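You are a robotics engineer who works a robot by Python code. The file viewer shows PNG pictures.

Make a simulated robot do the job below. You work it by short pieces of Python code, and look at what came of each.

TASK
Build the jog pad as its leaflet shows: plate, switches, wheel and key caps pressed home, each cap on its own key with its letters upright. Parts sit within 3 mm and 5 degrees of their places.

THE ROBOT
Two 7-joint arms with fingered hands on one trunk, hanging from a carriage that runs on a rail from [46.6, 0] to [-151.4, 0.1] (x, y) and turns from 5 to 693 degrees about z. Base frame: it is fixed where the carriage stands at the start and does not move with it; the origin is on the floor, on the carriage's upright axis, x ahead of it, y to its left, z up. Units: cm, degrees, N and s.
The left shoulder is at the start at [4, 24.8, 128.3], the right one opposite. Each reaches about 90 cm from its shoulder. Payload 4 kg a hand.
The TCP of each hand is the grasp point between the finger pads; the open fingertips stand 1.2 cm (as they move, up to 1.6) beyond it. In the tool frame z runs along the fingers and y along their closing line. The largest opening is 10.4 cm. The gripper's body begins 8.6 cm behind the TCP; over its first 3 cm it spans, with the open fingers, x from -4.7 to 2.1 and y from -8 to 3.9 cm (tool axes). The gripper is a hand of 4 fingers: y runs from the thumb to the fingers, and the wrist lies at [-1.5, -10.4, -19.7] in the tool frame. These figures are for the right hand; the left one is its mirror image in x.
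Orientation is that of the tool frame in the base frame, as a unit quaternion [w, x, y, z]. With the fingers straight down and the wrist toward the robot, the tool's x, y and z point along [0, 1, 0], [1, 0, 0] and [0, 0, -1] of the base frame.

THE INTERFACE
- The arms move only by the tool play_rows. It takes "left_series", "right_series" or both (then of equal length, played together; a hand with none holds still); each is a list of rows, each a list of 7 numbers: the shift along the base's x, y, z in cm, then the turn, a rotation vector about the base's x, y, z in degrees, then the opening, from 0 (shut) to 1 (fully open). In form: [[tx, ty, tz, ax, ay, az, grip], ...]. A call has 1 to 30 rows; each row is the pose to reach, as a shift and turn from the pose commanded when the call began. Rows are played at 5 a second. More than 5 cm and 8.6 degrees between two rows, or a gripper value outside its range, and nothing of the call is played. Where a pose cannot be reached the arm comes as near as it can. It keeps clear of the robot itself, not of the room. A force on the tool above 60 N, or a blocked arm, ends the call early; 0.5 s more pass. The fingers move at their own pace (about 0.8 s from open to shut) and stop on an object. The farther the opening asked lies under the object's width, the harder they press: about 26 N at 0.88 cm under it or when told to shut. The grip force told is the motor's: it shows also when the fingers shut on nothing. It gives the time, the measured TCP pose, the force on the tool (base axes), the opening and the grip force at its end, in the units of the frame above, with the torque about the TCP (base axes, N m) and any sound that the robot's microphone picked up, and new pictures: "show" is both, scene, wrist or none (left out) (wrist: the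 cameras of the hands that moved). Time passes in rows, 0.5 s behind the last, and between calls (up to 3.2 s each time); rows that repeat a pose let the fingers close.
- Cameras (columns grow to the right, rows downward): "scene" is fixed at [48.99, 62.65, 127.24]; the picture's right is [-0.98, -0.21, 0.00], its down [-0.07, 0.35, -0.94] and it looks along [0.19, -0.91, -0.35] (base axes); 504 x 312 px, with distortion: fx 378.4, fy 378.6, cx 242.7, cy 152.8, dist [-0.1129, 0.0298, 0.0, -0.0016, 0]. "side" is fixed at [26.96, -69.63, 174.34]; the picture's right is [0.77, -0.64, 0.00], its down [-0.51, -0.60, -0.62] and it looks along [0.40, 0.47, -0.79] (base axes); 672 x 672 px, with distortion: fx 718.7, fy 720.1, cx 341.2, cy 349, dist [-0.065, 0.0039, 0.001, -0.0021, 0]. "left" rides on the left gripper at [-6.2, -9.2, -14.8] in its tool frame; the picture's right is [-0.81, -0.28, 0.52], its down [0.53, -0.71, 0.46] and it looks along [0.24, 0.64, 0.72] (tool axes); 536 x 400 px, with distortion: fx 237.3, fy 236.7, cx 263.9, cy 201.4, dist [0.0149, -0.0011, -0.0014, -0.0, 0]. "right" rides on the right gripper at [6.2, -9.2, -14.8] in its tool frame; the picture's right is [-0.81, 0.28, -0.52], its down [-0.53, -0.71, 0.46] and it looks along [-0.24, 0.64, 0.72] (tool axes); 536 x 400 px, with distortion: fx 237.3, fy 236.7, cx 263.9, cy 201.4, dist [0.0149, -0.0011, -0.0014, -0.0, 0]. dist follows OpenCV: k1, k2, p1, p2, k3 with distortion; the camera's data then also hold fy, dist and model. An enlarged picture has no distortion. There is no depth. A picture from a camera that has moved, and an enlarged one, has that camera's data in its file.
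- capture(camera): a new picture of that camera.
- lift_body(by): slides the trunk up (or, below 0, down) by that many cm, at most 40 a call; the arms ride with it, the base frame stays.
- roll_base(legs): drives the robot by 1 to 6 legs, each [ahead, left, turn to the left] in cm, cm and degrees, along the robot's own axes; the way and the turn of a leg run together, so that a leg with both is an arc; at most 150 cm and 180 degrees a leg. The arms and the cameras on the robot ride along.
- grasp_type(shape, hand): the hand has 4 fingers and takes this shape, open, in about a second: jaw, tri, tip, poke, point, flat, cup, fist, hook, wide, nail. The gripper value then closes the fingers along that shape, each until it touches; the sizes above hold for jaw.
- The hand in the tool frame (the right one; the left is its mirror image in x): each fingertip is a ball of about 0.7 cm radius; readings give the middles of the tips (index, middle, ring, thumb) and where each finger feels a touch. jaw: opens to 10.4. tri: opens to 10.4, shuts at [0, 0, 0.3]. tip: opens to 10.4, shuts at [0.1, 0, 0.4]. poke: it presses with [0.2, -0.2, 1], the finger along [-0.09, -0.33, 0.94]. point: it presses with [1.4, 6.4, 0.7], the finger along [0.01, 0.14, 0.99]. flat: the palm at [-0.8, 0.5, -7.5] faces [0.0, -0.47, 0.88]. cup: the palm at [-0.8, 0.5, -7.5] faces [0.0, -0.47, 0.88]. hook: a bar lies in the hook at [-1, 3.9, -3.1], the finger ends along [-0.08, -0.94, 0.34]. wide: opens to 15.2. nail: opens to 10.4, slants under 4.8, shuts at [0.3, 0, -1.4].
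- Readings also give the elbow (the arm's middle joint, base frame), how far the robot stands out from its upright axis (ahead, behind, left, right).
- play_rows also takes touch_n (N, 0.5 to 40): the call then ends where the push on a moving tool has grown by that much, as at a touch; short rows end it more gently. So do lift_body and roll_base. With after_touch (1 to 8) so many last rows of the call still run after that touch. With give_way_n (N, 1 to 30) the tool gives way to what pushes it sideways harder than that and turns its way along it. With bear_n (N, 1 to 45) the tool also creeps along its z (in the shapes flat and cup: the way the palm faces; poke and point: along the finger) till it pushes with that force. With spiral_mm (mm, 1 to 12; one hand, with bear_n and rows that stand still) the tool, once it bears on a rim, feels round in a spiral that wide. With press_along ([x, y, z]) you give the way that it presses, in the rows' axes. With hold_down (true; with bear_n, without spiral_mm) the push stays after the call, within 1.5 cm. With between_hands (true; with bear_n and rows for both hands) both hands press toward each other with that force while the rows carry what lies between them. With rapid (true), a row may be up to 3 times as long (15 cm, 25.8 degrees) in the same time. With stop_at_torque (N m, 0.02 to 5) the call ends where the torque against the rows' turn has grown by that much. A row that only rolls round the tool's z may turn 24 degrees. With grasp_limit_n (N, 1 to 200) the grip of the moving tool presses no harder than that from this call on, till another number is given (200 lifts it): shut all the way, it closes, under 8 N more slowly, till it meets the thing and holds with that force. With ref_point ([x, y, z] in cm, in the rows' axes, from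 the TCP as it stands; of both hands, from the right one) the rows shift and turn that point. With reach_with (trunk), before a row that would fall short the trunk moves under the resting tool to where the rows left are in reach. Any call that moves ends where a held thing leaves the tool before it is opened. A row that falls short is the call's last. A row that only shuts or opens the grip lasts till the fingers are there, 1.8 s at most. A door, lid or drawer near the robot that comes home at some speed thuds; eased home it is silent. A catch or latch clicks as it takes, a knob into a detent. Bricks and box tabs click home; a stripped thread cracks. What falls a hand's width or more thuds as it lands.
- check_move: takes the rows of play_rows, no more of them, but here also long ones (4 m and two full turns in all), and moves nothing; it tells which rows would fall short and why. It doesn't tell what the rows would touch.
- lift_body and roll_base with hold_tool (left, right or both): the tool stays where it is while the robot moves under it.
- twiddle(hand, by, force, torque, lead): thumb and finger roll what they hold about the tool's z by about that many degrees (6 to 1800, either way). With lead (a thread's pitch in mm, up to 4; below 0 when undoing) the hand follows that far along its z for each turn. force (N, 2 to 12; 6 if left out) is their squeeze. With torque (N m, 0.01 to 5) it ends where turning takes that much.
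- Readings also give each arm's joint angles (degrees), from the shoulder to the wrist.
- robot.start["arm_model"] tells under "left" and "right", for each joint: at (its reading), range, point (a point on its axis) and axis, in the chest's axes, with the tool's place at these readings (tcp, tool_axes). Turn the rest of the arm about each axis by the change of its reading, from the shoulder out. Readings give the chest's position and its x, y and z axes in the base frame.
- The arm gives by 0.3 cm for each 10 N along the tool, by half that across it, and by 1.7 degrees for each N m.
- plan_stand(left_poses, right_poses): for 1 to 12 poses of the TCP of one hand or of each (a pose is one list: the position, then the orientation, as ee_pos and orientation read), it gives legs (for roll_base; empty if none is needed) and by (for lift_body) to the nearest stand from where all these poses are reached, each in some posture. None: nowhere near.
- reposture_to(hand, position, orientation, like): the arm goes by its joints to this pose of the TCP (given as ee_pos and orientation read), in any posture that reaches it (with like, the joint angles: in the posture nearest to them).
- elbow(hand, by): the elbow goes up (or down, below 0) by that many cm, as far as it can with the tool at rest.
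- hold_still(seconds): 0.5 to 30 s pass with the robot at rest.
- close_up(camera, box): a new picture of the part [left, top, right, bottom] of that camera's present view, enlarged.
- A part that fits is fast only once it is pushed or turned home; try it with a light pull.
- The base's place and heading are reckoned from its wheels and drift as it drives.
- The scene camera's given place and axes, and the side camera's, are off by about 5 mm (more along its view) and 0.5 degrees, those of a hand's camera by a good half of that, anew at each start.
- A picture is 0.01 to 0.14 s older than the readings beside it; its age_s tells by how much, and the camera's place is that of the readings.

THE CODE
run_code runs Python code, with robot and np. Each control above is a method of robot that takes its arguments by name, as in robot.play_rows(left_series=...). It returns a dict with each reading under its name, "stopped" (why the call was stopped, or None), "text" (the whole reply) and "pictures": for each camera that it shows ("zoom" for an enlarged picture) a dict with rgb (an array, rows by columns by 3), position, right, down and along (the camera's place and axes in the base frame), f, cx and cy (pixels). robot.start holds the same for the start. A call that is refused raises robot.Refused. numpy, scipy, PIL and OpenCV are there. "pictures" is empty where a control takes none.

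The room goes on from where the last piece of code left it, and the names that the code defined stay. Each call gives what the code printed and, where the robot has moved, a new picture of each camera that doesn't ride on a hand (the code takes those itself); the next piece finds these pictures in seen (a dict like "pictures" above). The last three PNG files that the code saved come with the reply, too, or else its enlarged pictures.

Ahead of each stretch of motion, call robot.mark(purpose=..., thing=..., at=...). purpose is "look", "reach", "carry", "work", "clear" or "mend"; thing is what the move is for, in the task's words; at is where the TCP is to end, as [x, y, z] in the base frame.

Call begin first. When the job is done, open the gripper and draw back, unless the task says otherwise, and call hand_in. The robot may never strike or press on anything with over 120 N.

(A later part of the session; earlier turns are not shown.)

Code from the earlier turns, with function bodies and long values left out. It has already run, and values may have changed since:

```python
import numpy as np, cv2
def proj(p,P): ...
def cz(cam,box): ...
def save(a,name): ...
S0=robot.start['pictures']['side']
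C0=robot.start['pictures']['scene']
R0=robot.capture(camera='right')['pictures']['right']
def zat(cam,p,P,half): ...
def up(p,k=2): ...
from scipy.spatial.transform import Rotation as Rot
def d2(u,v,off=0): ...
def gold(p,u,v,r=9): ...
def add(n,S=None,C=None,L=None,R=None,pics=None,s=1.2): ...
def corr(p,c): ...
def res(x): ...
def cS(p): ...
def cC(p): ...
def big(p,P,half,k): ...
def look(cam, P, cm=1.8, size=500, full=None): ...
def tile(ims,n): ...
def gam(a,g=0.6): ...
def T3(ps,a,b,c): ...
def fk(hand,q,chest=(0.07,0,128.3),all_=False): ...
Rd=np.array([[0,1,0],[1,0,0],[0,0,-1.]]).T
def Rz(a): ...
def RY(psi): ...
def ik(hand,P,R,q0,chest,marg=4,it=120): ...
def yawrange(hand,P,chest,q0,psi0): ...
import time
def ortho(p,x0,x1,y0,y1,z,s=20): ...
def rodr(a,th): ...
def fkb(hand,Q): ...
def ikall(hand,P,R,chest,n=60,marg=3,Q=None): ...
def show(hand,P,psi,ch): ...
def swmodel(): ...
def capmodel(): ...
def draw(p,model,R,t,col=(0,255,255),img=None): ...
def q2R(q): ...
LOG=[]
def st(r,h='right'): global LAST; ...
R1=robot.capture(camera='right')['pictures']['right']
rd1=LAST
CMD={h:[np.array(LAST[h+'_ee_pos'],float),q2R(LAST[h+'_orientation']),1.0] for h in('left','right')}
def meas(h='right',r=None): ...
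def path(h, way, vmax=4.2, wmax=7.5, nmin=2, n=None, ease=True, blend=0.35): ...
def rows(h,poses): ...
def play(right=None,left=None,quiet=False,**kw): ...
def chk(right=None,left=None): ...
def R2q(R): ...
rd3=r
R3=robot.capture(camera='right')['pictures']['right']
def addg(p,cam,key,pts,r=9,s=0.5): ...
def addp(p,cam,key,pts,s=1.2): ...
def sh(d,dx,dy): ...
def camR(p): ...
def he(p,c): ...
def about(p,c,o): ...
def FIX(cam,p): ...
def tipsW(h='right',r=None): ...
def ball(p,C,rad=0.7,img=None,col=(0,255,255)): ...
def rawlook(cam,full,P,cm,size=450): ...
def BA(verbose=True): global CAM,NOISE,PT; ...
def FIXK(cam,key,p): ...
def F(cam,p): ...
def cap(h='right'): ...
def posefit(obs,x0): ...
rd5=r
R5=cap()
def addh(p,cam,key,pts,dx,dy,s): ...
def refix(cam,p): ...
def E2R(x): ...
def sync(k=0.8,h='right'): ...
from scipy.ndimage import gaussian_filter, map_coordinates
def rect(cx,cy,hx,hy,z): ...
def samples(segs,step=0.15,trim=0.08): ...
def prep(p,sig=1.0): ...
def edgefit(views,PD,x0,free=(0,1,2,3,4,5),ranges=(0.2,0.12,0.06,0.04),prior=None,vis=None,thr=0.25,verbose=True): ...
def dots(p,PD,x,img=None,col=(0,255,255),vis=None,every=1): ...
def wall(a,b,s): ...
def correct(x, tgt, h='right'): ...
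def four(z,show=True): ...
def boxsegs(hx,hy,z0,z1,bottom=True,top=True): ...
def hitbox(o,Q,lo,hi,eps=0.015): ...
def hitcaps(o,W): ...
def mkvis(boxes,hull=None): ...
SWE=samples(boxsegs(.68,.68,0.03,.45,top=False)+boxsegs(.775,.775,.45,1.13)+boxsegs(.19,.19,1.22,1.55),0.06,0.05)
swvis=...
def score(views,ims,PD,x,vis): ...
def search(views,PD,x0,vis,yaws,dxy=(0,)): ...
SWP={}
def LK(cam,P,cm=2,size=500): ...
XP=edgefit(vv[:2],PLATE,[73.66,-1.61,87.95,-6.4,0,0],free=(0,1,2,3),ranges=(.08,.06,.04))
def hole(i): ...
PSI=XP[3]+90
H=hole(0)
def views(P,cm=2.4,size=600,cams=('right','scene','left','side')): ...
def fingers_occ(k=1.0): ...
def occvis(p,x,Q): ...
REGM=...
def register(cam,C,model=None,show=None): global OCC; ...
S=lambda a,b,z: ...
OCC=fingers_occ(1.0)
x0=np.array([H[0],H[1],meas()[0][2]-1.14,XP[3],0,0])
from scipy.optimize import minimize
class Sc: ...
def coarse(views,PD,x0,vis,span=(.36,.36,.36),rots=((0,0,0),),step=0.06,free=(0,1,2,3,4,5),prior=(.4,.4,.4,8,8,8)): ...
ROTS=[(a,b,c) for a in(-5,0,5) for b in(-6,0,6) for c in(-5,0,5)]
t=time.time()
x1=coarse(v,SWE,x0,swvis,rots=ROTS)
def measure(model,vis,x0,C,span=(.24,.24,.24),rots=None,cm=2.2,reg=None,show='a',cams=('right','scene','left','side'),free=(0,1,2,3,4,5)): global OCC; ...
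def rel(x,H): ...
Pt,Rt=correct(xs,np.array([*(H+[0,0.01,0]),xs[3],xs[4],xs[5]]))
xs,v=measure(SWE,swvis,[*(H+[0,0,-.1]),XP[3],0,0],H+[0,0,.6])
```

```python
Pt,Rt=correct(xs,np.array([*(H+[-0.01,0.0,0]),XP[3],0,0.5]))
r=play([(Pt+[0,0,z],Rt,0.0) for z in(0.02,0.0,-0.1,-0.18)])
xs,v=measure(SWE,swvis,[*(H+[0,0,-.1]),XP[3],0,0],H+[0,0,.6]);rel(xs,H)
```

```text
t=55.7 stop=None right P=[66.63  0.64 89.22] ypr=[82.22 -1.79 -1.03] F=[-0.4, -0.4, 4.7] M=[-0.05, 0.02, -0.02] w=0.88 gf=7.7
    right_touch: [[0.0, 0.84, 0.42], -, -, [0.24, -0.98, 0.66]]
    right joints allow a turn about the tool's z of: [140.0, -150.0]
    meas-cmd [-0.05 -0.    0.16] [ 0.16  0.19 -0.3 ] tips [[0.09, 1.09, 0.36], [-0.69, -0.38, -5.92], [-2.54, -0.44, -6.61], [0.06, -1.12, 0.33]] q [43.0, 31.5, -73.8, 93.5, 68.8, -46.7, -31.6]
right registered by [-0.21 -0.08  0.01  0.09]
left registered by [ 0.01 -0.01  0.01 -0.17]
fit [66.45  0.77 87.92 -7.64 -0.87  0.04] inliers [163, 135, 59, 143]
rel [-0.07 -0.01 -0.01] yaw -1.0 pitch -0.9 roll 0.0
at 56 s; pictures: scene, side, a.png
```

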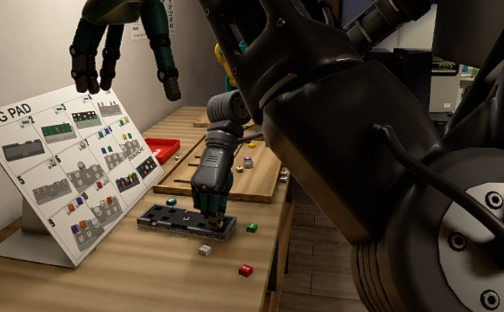

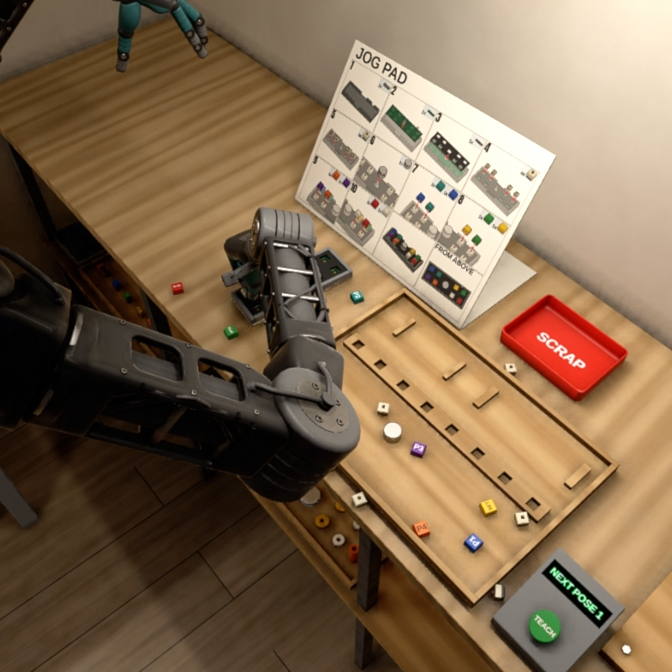

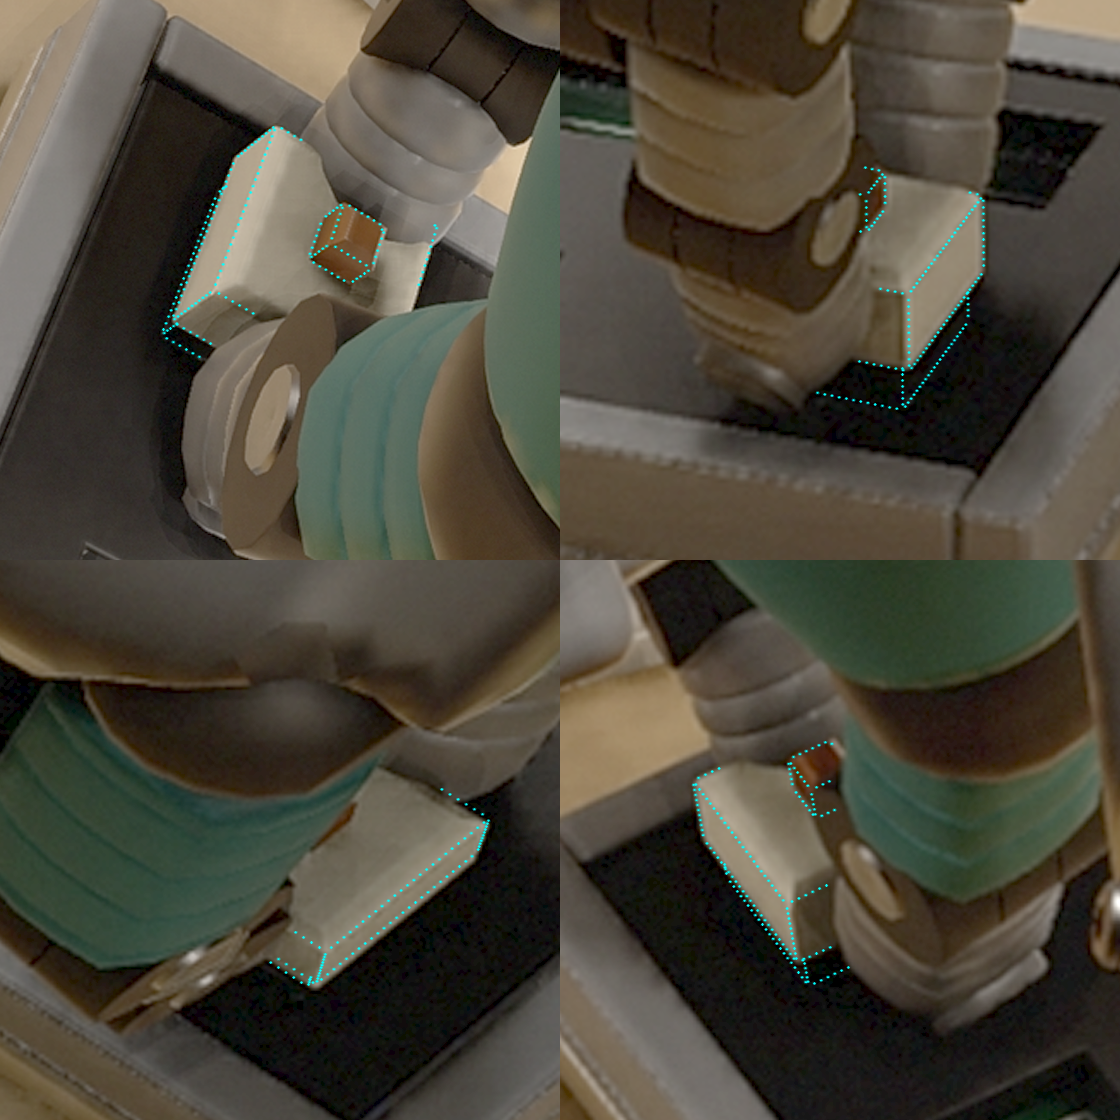

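```python
P0,R0_,g=CMD['right']
r=play([(P0,R0_,0.14),(P0,R0_,0.2),(P0+[0,0,0.2],R0_,0.22),(P0+[0,0,0.9],R0_,0.22)])
xs,v=measure(SWE,swvis,[*(H+[0,0,-.25]),XP[3],0,0],H+[0,0,.6],span=(.18,.18,.3));rel(xs,H)
```

```text
t=57.7 stop=None right P=[66.49  0.56 90.04] ypr=[82.22 -1.79 -1.03] F=[-0.5, -0.2, -1.0] M=[0.02, -0.02, 0.01] w=2.56 gf=0.2
    right joints allow a turn about the tool's z of: [140.0, -160.0]
    meas-cmd [-0.19 -0.08  0.08] [ 0.16  0.19 -0.3 ] tips [[0.04, 1.93, 0.38], [-0.83, -0.46, -4.97], [-2.49, -0.65, -5.51], [0.04, -1.95, 0.3]] q [43.3, 32.0, -73.5, 94.8, 68.6, -47.4, -30.7]
right registered by [-0.26 -0.01  0.09 -0.02]
left registered by [ 0.   -0.01  0.02 -0.15]
fit [66.51  0.81 87.5  -6.88 -0.93 -0.09] inliers [232, 175, 97, 187]
rel [-0.01  0.03 -0.43] yaw -0.2 pitch -0.9 roll -0.1
at 58 s; pictures: scene, side, a.png
```

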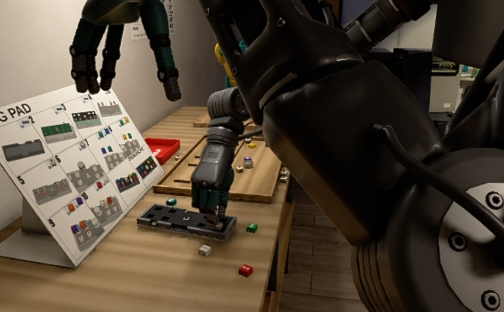

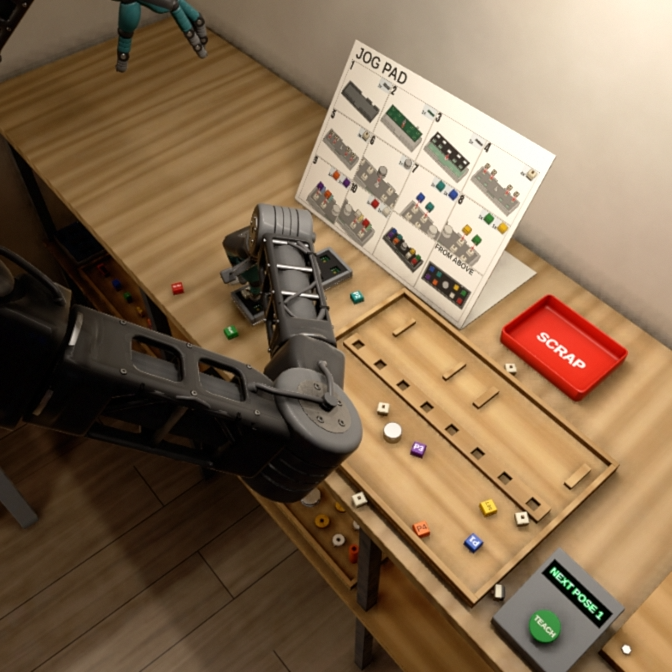

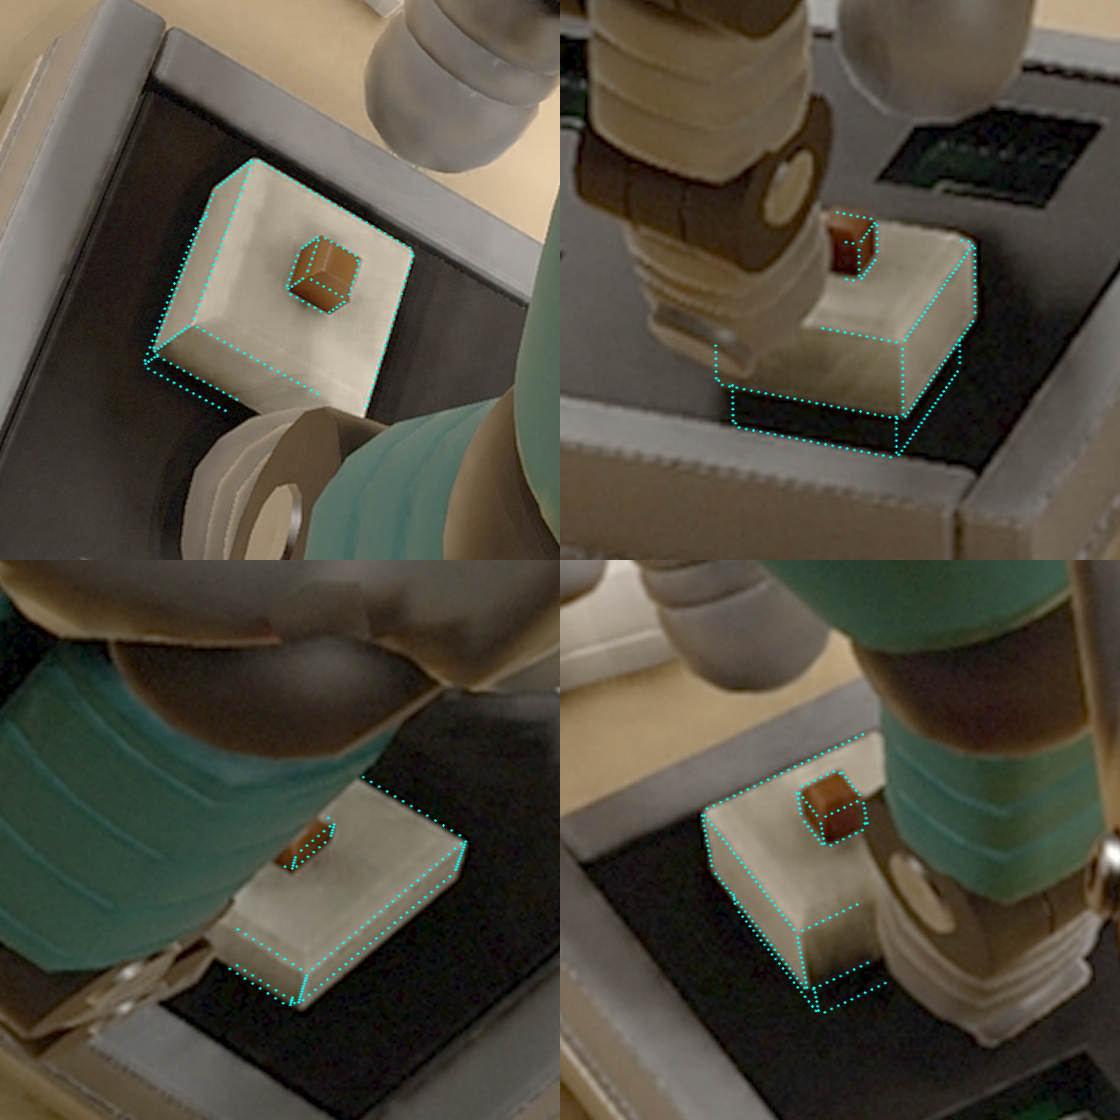

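```python
robot.mark(purpose='work',thing='switch',at=[float(H[0]),float(H[1]),89.5])
Rv=RY(PSI)@Rot.from_euler('x',-2,degrees=True).as_matrix()
Pc=CMD['right'][0].copy();Pc[:2]=H[:2]+[0.1,-0.05]
up_=[(np.r_[Pc[:2],90.55],Rv,0.15),(np.r_[Pc[:2],90.6],Rv,0.0)]
r=play(up_+[(np.r_[Pc[:2],90.6],Rv,0.0)]+[(np.r_[Pc[:2],z],Rv,0.0) for z in(90.2,89.85,89.55,89.25,88.95,88.7)],touch_n=15)
xs,v=measure(SWE,swvis,[*(H+[0,0,-.43]),XP[3],0,0],H+[0,0,.8],span=(.06,.06,.12),rots=[(0,0,0)]);rel(xs,H)
```

```text
t=60.9 stop=stopped in row 9 (right hand): the force on the tool changed by as much as was asked; the commanded pose now lies on the row's line, as far along as the tool got right P=[66.68  0.86 90.03] ypr=[83.12 -2.76 -0.06] F=[-0.8, -0.1, 3.1] M=[0.01, 0.02, -0.02] w=0.0 gf=5.8
    right joints allow a turn about the tool's z of: [150.0, -150.0]
    heard: snap
    stopped in row 9 (right hand): the force on the tool changed by as much as was asked; the commanded pose now lies on the row's line, as far along as the tool got
    meas-cmd [0.07 0.13 1.33] [ 0.75 -0.15 -0.23] tips [[0.19, 0.1, 0.28], [-0.79, -0.25, -5.46], [-2.49, -0.46, -6.21], [-0.11, -0.54, 0.31]] q [43.3, 31.4, -72.9, 93.5, 71.3, -47.7, -33.5]
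right registered by [ 0.11 -0.04  0.11 -0.01]
left registered by [ 0.01  0.    0.01 -0.16]
fit [66.49  0.81 87.51 -7.05  0.18 -0.4 ] inliers [81, 209, 87, 161]
rel [-0.03  0.03 -0.42] yaw -0.4 pitch 0.2 roll -0.4
at 61 s; pictures: scene, side, a.png
```

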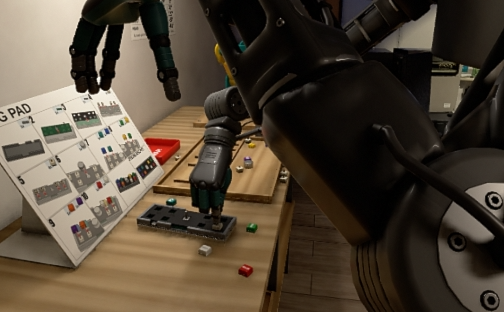

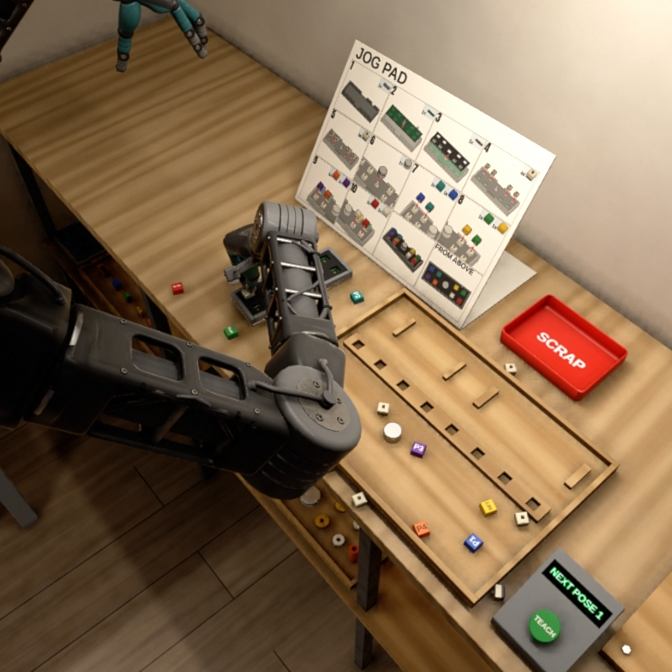

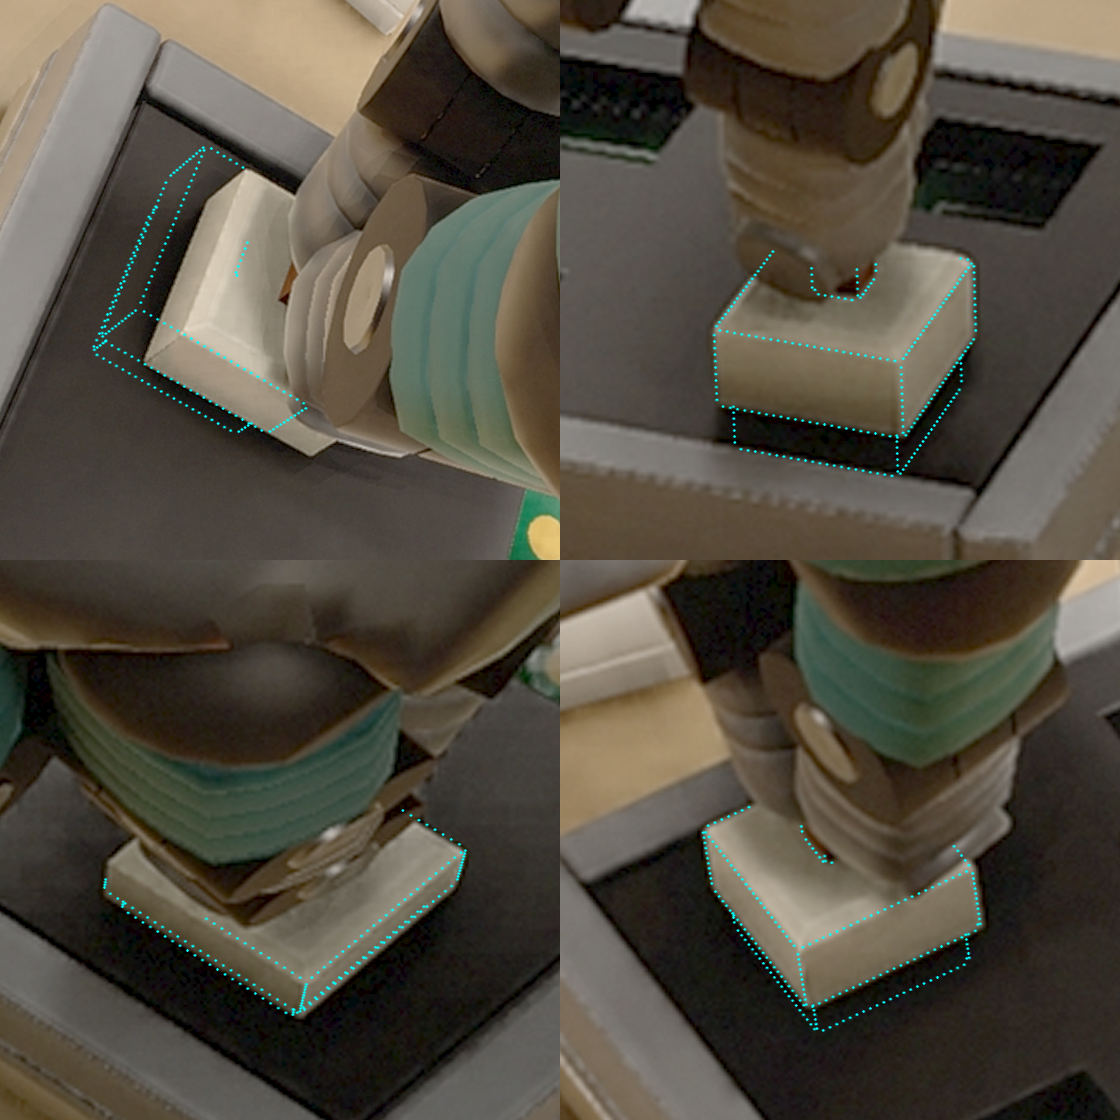

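```python
SEATED=[]  # (model, pose) of parts on the pad, for registration and occlusion
def register(cam,C,model=None,show=None):
    global OCC
    OCC=fingers_occ(1.15)+[(x[:3]+[0,0,.8],x[:3]+[0,0,h],1.0) for x,h in SEATED];model=model or REGM
    w=LK(cam,C,8 if cam=='right' else 11,900)
    sc=Sc([w],model,XP,occvis,0.04);g=np.arange(-.4,.41,.05);gz=np.arange(-.2,.21,.1)
    T=np.stack(np.meshgrid(g,g,gz,indexing='ij'),-1).reshape(-1,3);s=sc.many(XP,T)
    x0=XP.copy();x0[:3]+=T[np.argmax(s/s.max()-0.05*(T**2).sum(1)/0.1)]
    x=edgefit([w],model,x0,free=(0,1,2,3),ranges=(.1,.06,.04),prior=[.12,.12,.12,.2,1,1],vis=occvis,verbose=False)
    if show: save(dots(w,model,x,vis=occvis),show)
    dR=E2R(XP)@E2R(x).T
    def fix(p):
        q=dict(p);q['position']=XP[:3]+dR@(p['position']-x[:3])
        for k in('right','down','along'):q[k]=dR@p[k]
        return q
    print(cam,'reg',(XP-x)[:4],end='; ')
    return fix
SEATED.append((xs.copy(),0.9))
def TL(psi,t=-2.5): return RY(psi)@Rot.from_euler('x',t,degrees=True).as_matrix()
def psi_now(): return Rot.from_matrix(CMD['right'][1]@Rd.T).as_euler('ZYX',degrees=True)[0]
def approach(x,psi,thing,hover=3.3,g=0.25,zc=93.0,gz=1.4):
    robot.mark(purpose='reach',thing=thing,at=[float(x[0]),float(x[1]),float(x[2]+gz)])
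    P0,R0_,g0=CMD['right'];Pg=np.array(x[:3])+[0,0,hover];d=Pg-P0;d[2]=0;u=d/np.linalg.norm(d);k=min(3,np.linalg.norm(d)/4)
    a=np.r_[(P0+u*k*0.5)[:2],zc-0.3];b=np.r_[(Pg-u*k)[:2],max(zc-1,Pg[2]+1.5)]
    r=play(path('right',[(P0+[0,0,1.5],None,None),(a,None,None),(b,TL(psi),g),(Pg,TL(psi),g)]));sync(0.5);return r
def locate(x,model,vis,h=0.8,yaws=(-4,0,4),show='a'):
    global OCC
    OCC=fingers_occ(1.05);v=[LK('right',np.array(x[:3])+[0,0,h],2.4,560)]
    y=coarse(v,model,x,vis,(.42,.42,0),[(a,0,0) for a in yaws],free=(0,1,3))
    y=edgefit(v,model,y,free=(0,1,3),ranges=(.05,.035),vis=vis);print('seen - map',(y-x)[:4])
    o=[LK(c,np.array(x[:3])+[0,0,1.8],3.6,560) for c in('scene','side')]
    T=tipsW();save(tile([dots(v[0],model,y,vis=vis)]+[ball(p,T[3],.75,ball(p,T[0])) for p in o],3),show)
    return y
x=SWP['swB'];r=approach(x,x[3]+0,'switch');y=locate(x,SWE,swvis)
```

```text
t=63.4 stop=None right P=[ 68.2  -29.85  90.17] ypr=[38.66 -2.06  0.48] F=[0.4, 0.5, 0.1] M=[0.01, 0.02, 0.0] w=2.42 gf=0.0
    right joints allow a turn about the tool's z of: [0.0, 0.0]
    meas-cmd [-0.18 -0.24  0.  ] [ 0.1   0.65 -0.15] tips [[-0.02, 2.03, 0.44], [-0.87, -0.26, -4.68], [-2.49, -0.7, -5.5], [0.03, -2.11, 0.24]] q [28.0, 70.8, -61.7, 105.7, 66.6, -26.7, -5.0]
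fit [ 68.51 -29.67  86.87  38.54   0.     0.  ] inliers [224]
seen - map [ 0.13 -0.06  0.   -0.29]
at 63 s; pictures: scene, side, a.png
```

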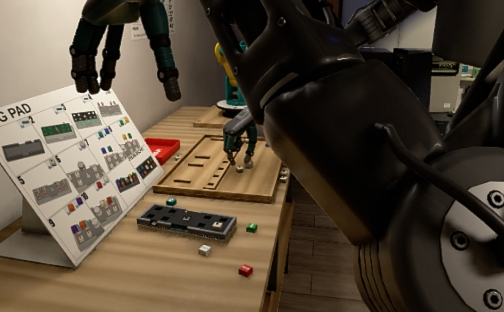

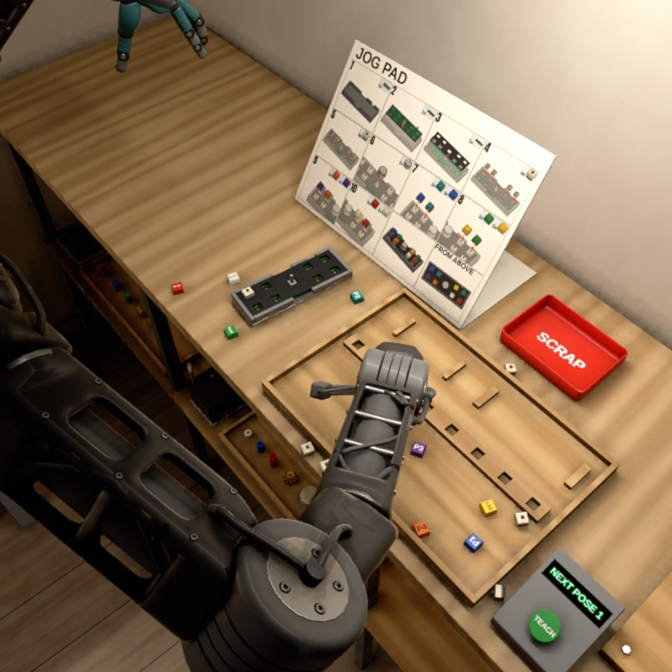

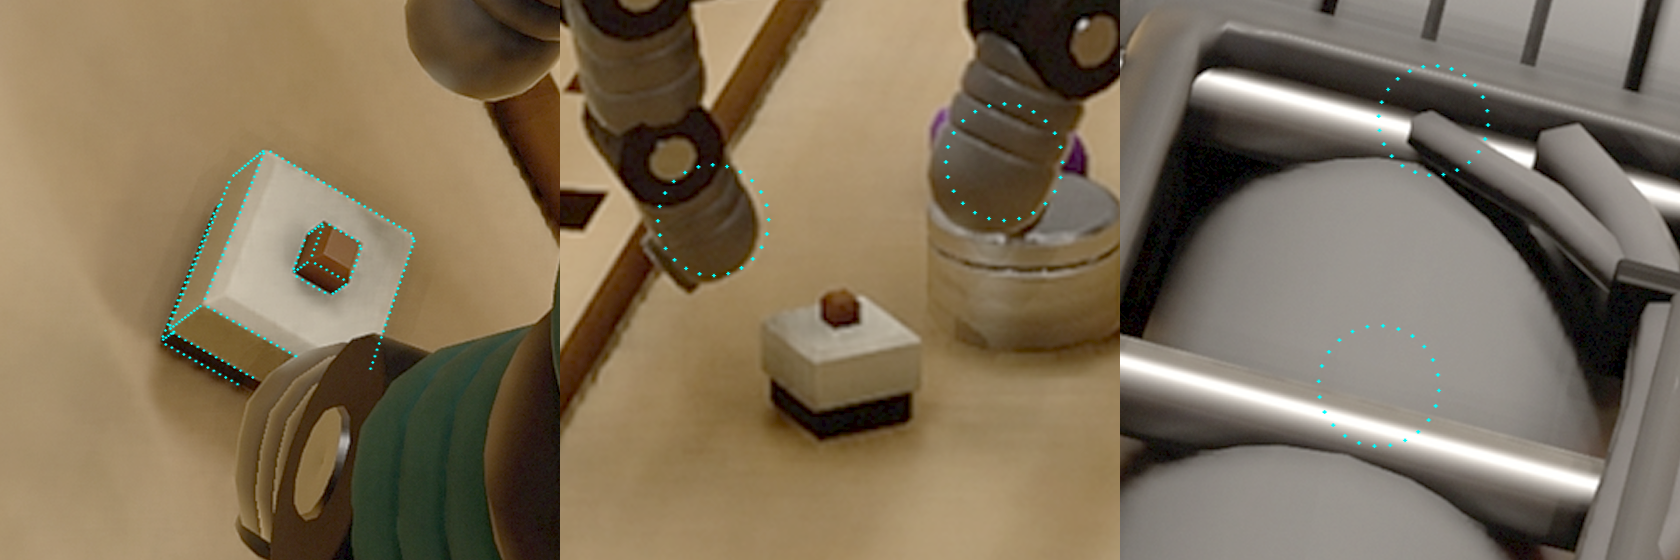

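```python
T=tipsW();vv=[LK('right',T[0],2,600),LK('right',T[3],2,600),LK('scene',T[0],2,600),LK('scene',T[3],2,600),LK('left',T[0],2,600),LK('left',T[3],2,600)]
save(tile([ball(p,T[i],rr) for p,i,rr in zip(vv,(0,3)*3,(.7,.76)*3)],3),'a')
print([ (np.array(r_['right_ee_pos'])-fk('right',r_['right_joint angles'],np.zeros(3))[0]@np.array(r_['chest axes'])-np.array(r_['chest position'])).round(2).tolist() for r_ in LOG[2:]])
```

```text
[[-0.13, 0.03, 0.03], [-0.08, 0.06, -0.08], [-0.09, -0.02, -0.19], [-0.09, -0.02, -0.19], [-0.26, -0.09, -0.1], [0.1, -0.04, 0.11], [-0.01, -0.17, -0.12], [0.0, -0.01, 0.14], [0.1, -0.13, -0.07], [0.04, 0.02, 0.1], [-0.06, 0.02, 0.0], [-0.04, -0.06, -0.04], [-0.01, -0.04, 0.08], [0.07, 0.1, -0.04], [-0.04, 0.03, 0.1], [0.06, -0.05, 0.01], [-0.06, -0.07, 0.06], [0.12, 0.1, 0.02], [0.13, 0.09, -0.01], [0.07, 0.02, 0.0], [-0.03, 0.13, -0.01], [-0.02, 0.01, -0.04], [-0.01, 0.2, -0.02], [0.03, -0.05, -0.1], [0.1, 0.14, -0.06], [0.05, 0.11, -0.06], [0.04, 0.02, 0.02], [0.04, 0.05, -0.09], [-0.12, 0.01, 0.03]]
at 63 s; pictures: a.png
```

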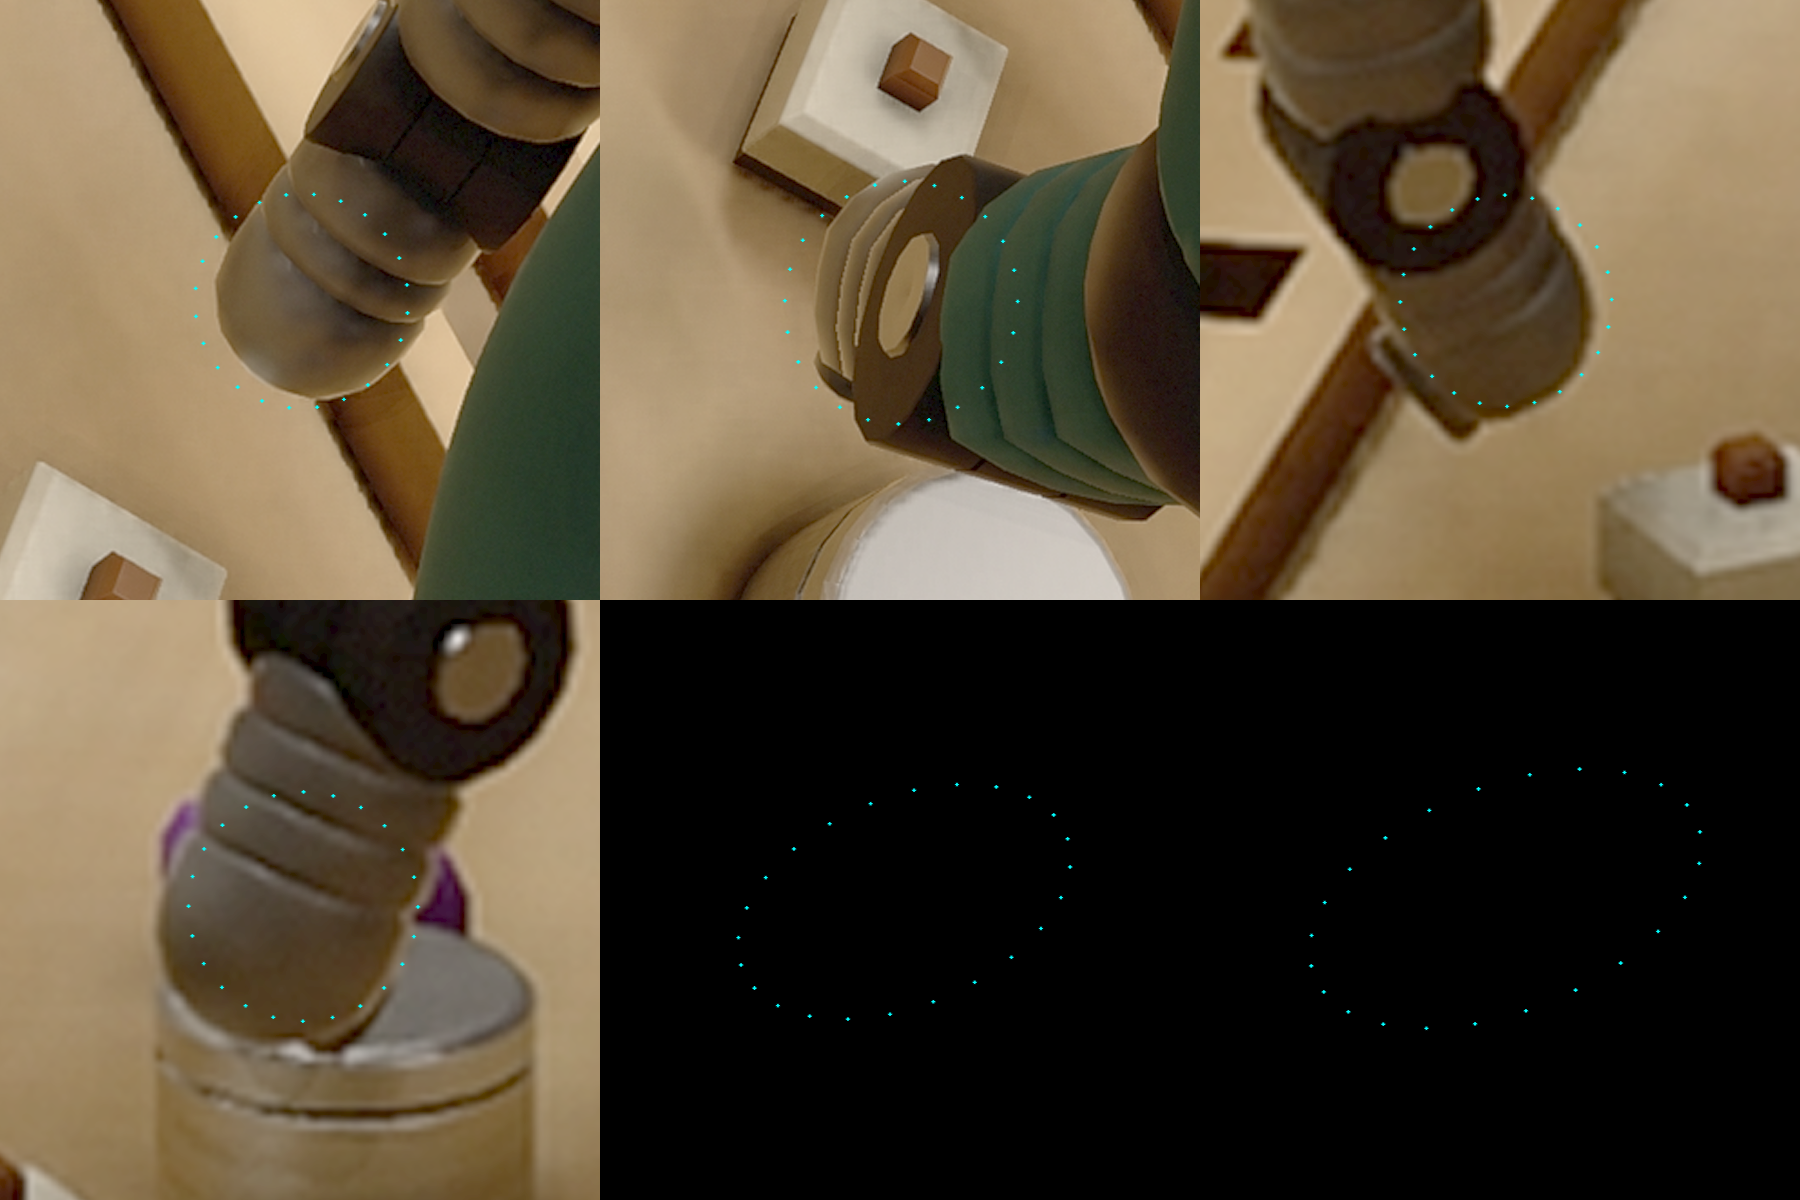

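```python
c=robot.capture(camera='right');print(c.keys());print(c['text'])
p=c['pictures']['right'];P,R=meas();print(P,(p['position']-P)@R,camR(p).T@R)
print((R3['position']-meas('right',rd3)[0])@meas('right',rd3)[1],(R5['position']-meas('right',rd5)[0])@meas('right',rd5)[1],(R1['position']-meas('right',rd1)[0])@meas('right',rd1)[1],(R0['position']-meas('right',robot.start)[0])@meas('right',robot.start)[1])
```

```text
dict_keys(['stopped', 'text', 'taken', 'pictures'])
taken
[ 68.2  -29.85  90.17] [  6.16  -8.93 -14.96] [[-0.81  0.28 -0.52]
 [-0.53 -0.71  0.45]
 [-0.24  0.64  0.73]]
[  6.28  -9.16 -15.02] [  6.29  -9.1  -15.05] [  6.21  -9.03 -14.76] [  6.37  -9.11 -14.85]
at 63 s; pictures: none, as the robot has not moved
```

```python
p3=FIX('right',R3);P3,Rr3=meas('right',rd3)
MR=Rr3.T@camR(p3);Mp=Rr3.T@(p3['position']-P3);print(Mp)
def toolpose(p): R=camR(p)@MR.T;return p['position']-R@Mp,R
VAR=[0.08**2]
def fuse(P,R,s):
    k=VAR[0]/(VAR[0]+s*s);VAR[0]*=1-k;P0,R0_,g=CMD['right']
    CMD['right']=[P0+k*(P-P0),Rot.from_rotvec(k*Rot.from_matrix(R@R0_.T).as_rotvec()).as_matrix()@R0_,g]
def LK(cam,P,cm=2,size=500):
    full={'side':S0,'scene':C0}.get(cam) or cap(cam)
    q=FIX(cam,rawlook(cam,full,np.array(P,float),cm,size))
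    if cam=='right':
        P0,R0_,_=CMD['right'];q['position']=P0+R0_@Mp;q['right'],q['down'],q['along']=(R0_@MR).T
    return q
def settle(r=None,stopped=False):
    VAR[0]=(0.3**2 if stopped else VAR[0]+0.06**2)
    fuse(*meas(),0.09);fuse(*toolpose(FIX('right',cap())),0.11)
def tipsC(): return np.array(LAST['right_fingertips'])@CMD['right'][1].T+CMD['right'][0]
def fingers_occ(k=1.0):
    P,R,_=CMD['right'];t=np.array(LAST['right_fingertips']);w=lambda v:R@np.array(v,float)+P
    a=t[0];b=t[3]
    return [(w(a),w(a+[0.1,0.9,-1.5]),0.68*k),(w(a+[0.1,0.9,-1.5]),w(a+[0.4,1.8,-3.8]),0.8*k),(w(a+[0.4,1.8,-3.8]),w(a+[0.8,1.2,-7.5]),0.9*k),(w(b),w(b+[0,-0.9,-1.8]),0.74*k),(w(b+[0,-0.9,-1.8]),w(b+[0,-1.3,-4.4]),0.88*k),(w([0.2,-2.5,-5.8]),w([0,-2.5,-8.5]),1.5*k),(w([-1,1,-9]),w([-1.3,-6,-14]),3.0*k)]
def locate(x,model,vis,h=0.8,yaws=(-4,0,4),show='a'):
    global OCC
    OCC=fingers_occ(1.05);v=[LK('right',np.array(x[:3])+[0,0,h],2.4,560)]
    y=coarse(v,model,x,vis,(.42,.42,0),[(a,0,0) for a in yaws],free=(0,1,3))
    y=edgefit(v,model,y,free=(0,1,3),ranges=(.05,.035),vis=vis);print('seen - map',(y-x)[:4],'cmd',CMD['right'][0])
    o=[LK('right',tipsC()[0],2.4,560),LK('scene',np.array(x[:3])+[0,0,1.8],3.6,560)]
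    T=tipsC();save(tile([dots(v[0],model,y,vis=vis)]+[ball(p,T[3],.75,ball(p,T[0])) for p in o],3),show)
    return y
fuse(*toolpose(FIX('right',cap())),0.11)
y=locate(x,SWE,swvis)
```

```text
[  5.77  -9.05 -14.88]
fit [ 68.42 -29.63  86.87  38.58   0.     0.  ] inliers [221]
seen - map [ 0.04 -0.02  0.   -0.25] cmd [ 68.35 -29.75  90.15]
at 63 s; pictures: a.png
```

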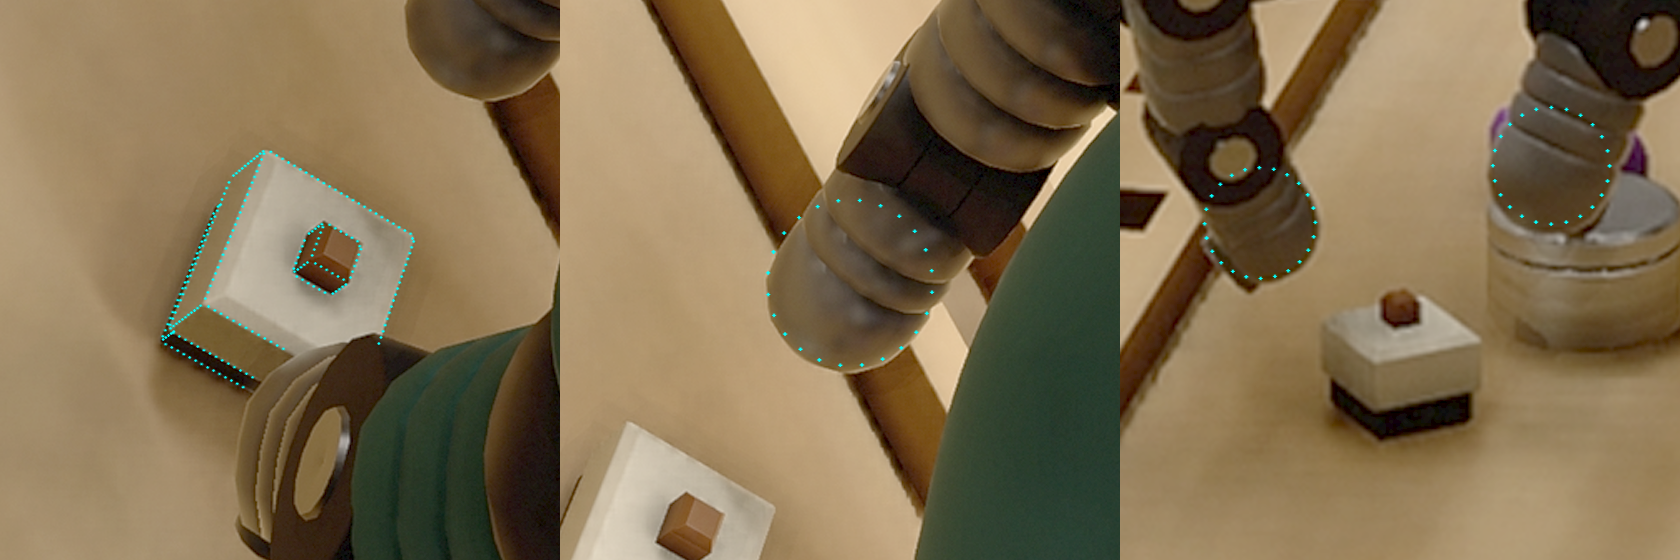

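```python
def grab(y,psi,gz=1.42,g=0.22,lim=6,off=(0.0,0.0),R=None):
    R=TL(psi) if R is None else R
    Pg=np.array(y[:3])+[0,0,gz]-Rz(psi)@np.array([0.0+off[0],0.06+off[1],0])
    r=play(path('right',[(Pg+[0,0,0.9],R,g),(Pg,R,g)],vmax=1.0)+[(Pg,R,0.0)],grasp_limit_n=lim)
    global INH
    INH=(R.T@(np.array(y[:3])-Pg),R.T@E2R(y));return r
def carry(tgt,thing,clear=0.35,zc=93.0,R=None,endz=None):
    # tgt: pose of the part when it stands at the mouth
    Rt=E2R(tgt)@INH[1].T if R is None else R;Pt=np.array(tgt[:3])-Rt@INH[0]+[0,0,clear]
    robot.mark(purpose='carry',thing=thing,at=[float(v) for v in Pt-[0,0,clear]])
    P0,R0_,g0=CMD['right'];d=Pt-P0;d[2]=0;u=d/np.linalg.norm(d);k=min(3,np.linalg.norm(d)/4)
    way=[(P0+[0,0,1.8],None,None),(np.r_[(P0+u*k*0.6)[:2],zc-0.5],None,None),(np.r_[(Pt-u*k*0.7)[:2],zc],Rt,None),(Pt+[0,0,1.6],Rt,None),(Pt,Rt,None)]
    r=play(path('right',way,vmax=3.8));settle();return r
def held(): P,R,_=CMD['right'];return np.r_[P+R@INH[0],Rot.from_matrix(R@INH[1]).as_euler('ZYX',degrees=True)]
def measure(model,vis,x0,C,span=(.3,.3,.24),rots=None,cm=2.2,reg=None,show='a',cams=('right','scene','left','side'),free=(0,1,2,3,4,5)):
    global OCC
    v=views(C,cm,560,cams)
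    for c,cc in(('right',C),('left',XP[:3])):
        if c in cams:
            v[cams.index(c)]=register(c,cc,reg)(v[cams.index(c)])
            if c=='right': CMD['right'][0]=toolpose(v[cams.index(c)])[0];VAR[0]=0.04**2
    OCC=fingers_occ(1.0)+[(x[:3]+[0,0,.8],x[:3]+[0,0,h],0.95) for x,h in SEATED]
    x=coarse(v,model,x0,vis,span,rots or ROTS,free=free)
    x=edgefit(v,model,x,ranges=(.05,.035),vis=vis,free=free,prior=[.3,.3,.3,6,6,6])
    if show: save(tile([dots(p,model,x,vis=vis) for p in v],2),show)
    return x,v
r=grab(y,y[3])
INH=(INH[0],INH[1]@Rz(-90))   # quarter-turn symmetry: name the faces as they will stand on the pad
H=hole(1)
r=carry([*H,XP[3],0,0],'switch',clear=0.35)
print(held())
xs,v=measure(SWE,swvis,held(),H+[0,0,1]);rel(xs,H)
```

```text
t=66.0 stop=None right P=[ 68.37 -29.77  88.17] ypr=[38.66 -1.95  0.43] F=[-0.9, -0.3, 1.0] M=[-0.06, -0.01, 0.02] w=1.19 gf=6.0
    right_touch: [[0.11, 0.68, 0.31], -, -, [0.05, -0.91, 0.35]]
    right joints allow a turn about the tool's z of: [0.0, 0.0]
    meas-cmd [-0.09 -0.09 -0.12] [-0.    0.69  0.1 ] tips [[0.08, 1.2, 0.38], [-0.88, -0.28, -5.29], [-2.49, -0.73, -6.06], [0.03, -1.38, 0.28]] q [27.2, 68.5, -62.4, 102.9, 66.0, -25.3, -6.2]
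t=68.8 stop=None right P=[69.77  0.31 89.54] ypr=[83.35 -1.95  0.11] F=[0.5, 0.0, 1.1] M=[0.0, -0.02, 0.01] w=1.08 gf=6.1
    right_touch: [[0.02, 0.69, 0.4], -, -, [0.11, -0.92, 0.32]]
    right joints allow a turn about the tool's z of: [150.0, -140.0]
    meas-cmd [-0.17 -0.07 -0.16] [-0.54  0.18  0.01] tips [[0.08, 1.2, 0.38], [-0.83, -0.17, -5.73], [-2.51, -0.47, -6.71], [0.14, -1.43, 0.33]] q [44.4, 28.4, -71.0, 86.1, 75.2, -49.5, -39.7]
[69.78  0.35 88.16 -6.64  0.1  -0.31]
right reg [-0.04 -0.08 -0.06 -0.03]; left reg [ 0.02 -0.   -0.   -0.04]; fit [69.72  0.25 88.24 -7.5   0.04  0.35] inliers [166, 140, 151, 131]
rel [-0.14 -0.15  0.31] yaw -0.8 pitch 0.0 roll 0.4
at 69 s; pictures: scene, side, a.png
```

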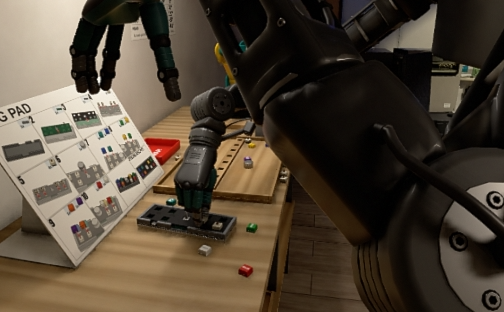

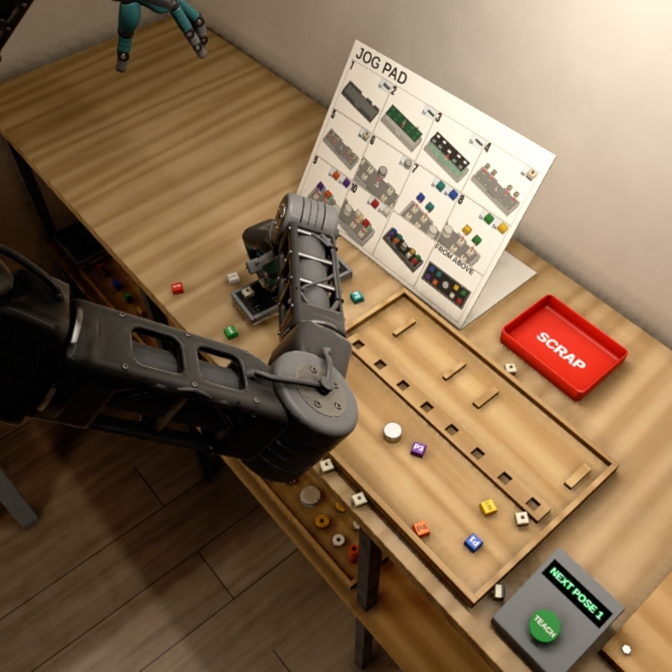

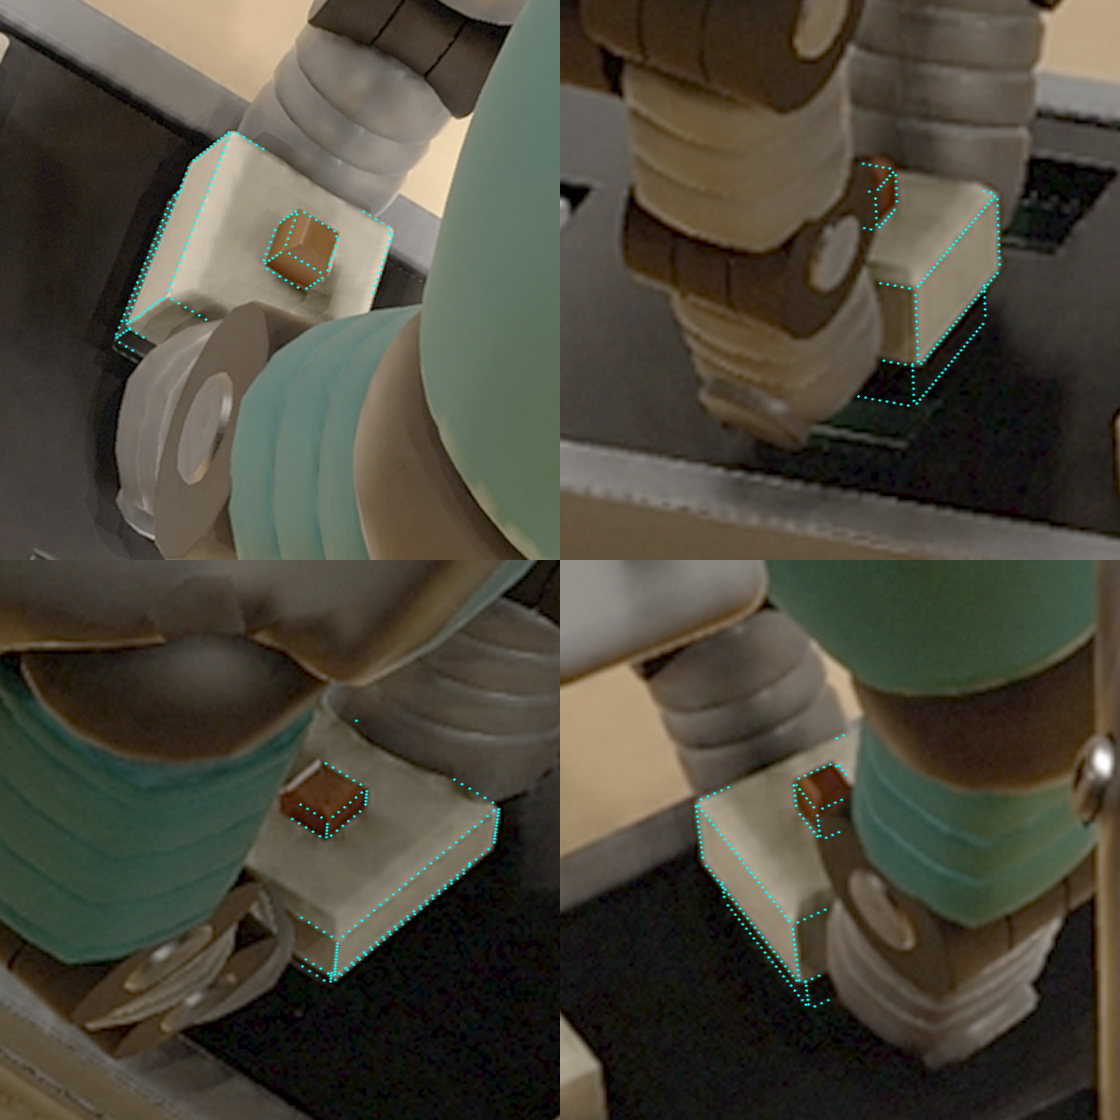

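```python
def to_mouth(xs,H,z=0.0,rot=True):
    tg=np.array([*(H+Rz(XP[3])@np.array([-0.01,0.02,z])),*([XP[3],0,0] if rot else xs[3:])])
    Pt,Rt=correct(xs,tg);dz=max(0,xs[2]-tg[2])
    r=play([(Pt+[0,0,f*dz],Rt,0.0) for f in(0.75,0.35,0.0,0.0)]);return tg
tg=to_mouth(xs,H,0.0)
xs,v=measure(SWE,swvis,tg,H+[0,0,.7],span=(.18,.18,.18),rots=[(a,0,0) for a in(-4,0,4)]);rel(xs,H)
```

```text
t=69.7 stop=None right P=[69.86  0.4  89.34] ypr=[84.39 -1.61 -0.15] F=[1.0, -0.2, -0.8] M=[0.02, 0.0, 0.01] w=1.08 gf=5.9
    right_touch: [[0.07, 0.63, 0.41], -, -, [0.17, -0.88, 0.37]]
    right joints allow a turn about the tool's z of: [150.0, -140.0]
    meas-cmd [-0.1  -0.04  0.13] [-0.24 -0.19  0.19] tips [[0.08, 1.2, 0.38], [-0.83, -0.17, -5.73], [-2.51, -0.47, -6.71], [0.14, -1.43, 0.33]] q [44.8, 27.6, -71.2, 84.9, 75.6, -50.1, -41.0]
right reg [ 0.1  -0.03  0.13  0.14]; left reg [ 0.02 -0.01  0.01 -0.04]; fit [69.96  0.37 88.05 -6.56 -0.12 -0.24] inliers [164, 138, 145, 138]
rel [ 0.08 -0.    0.12] yaw 0.1 pitch -0.1 roll -0.2
at 70 s; pictures: scene, side, a.png
```

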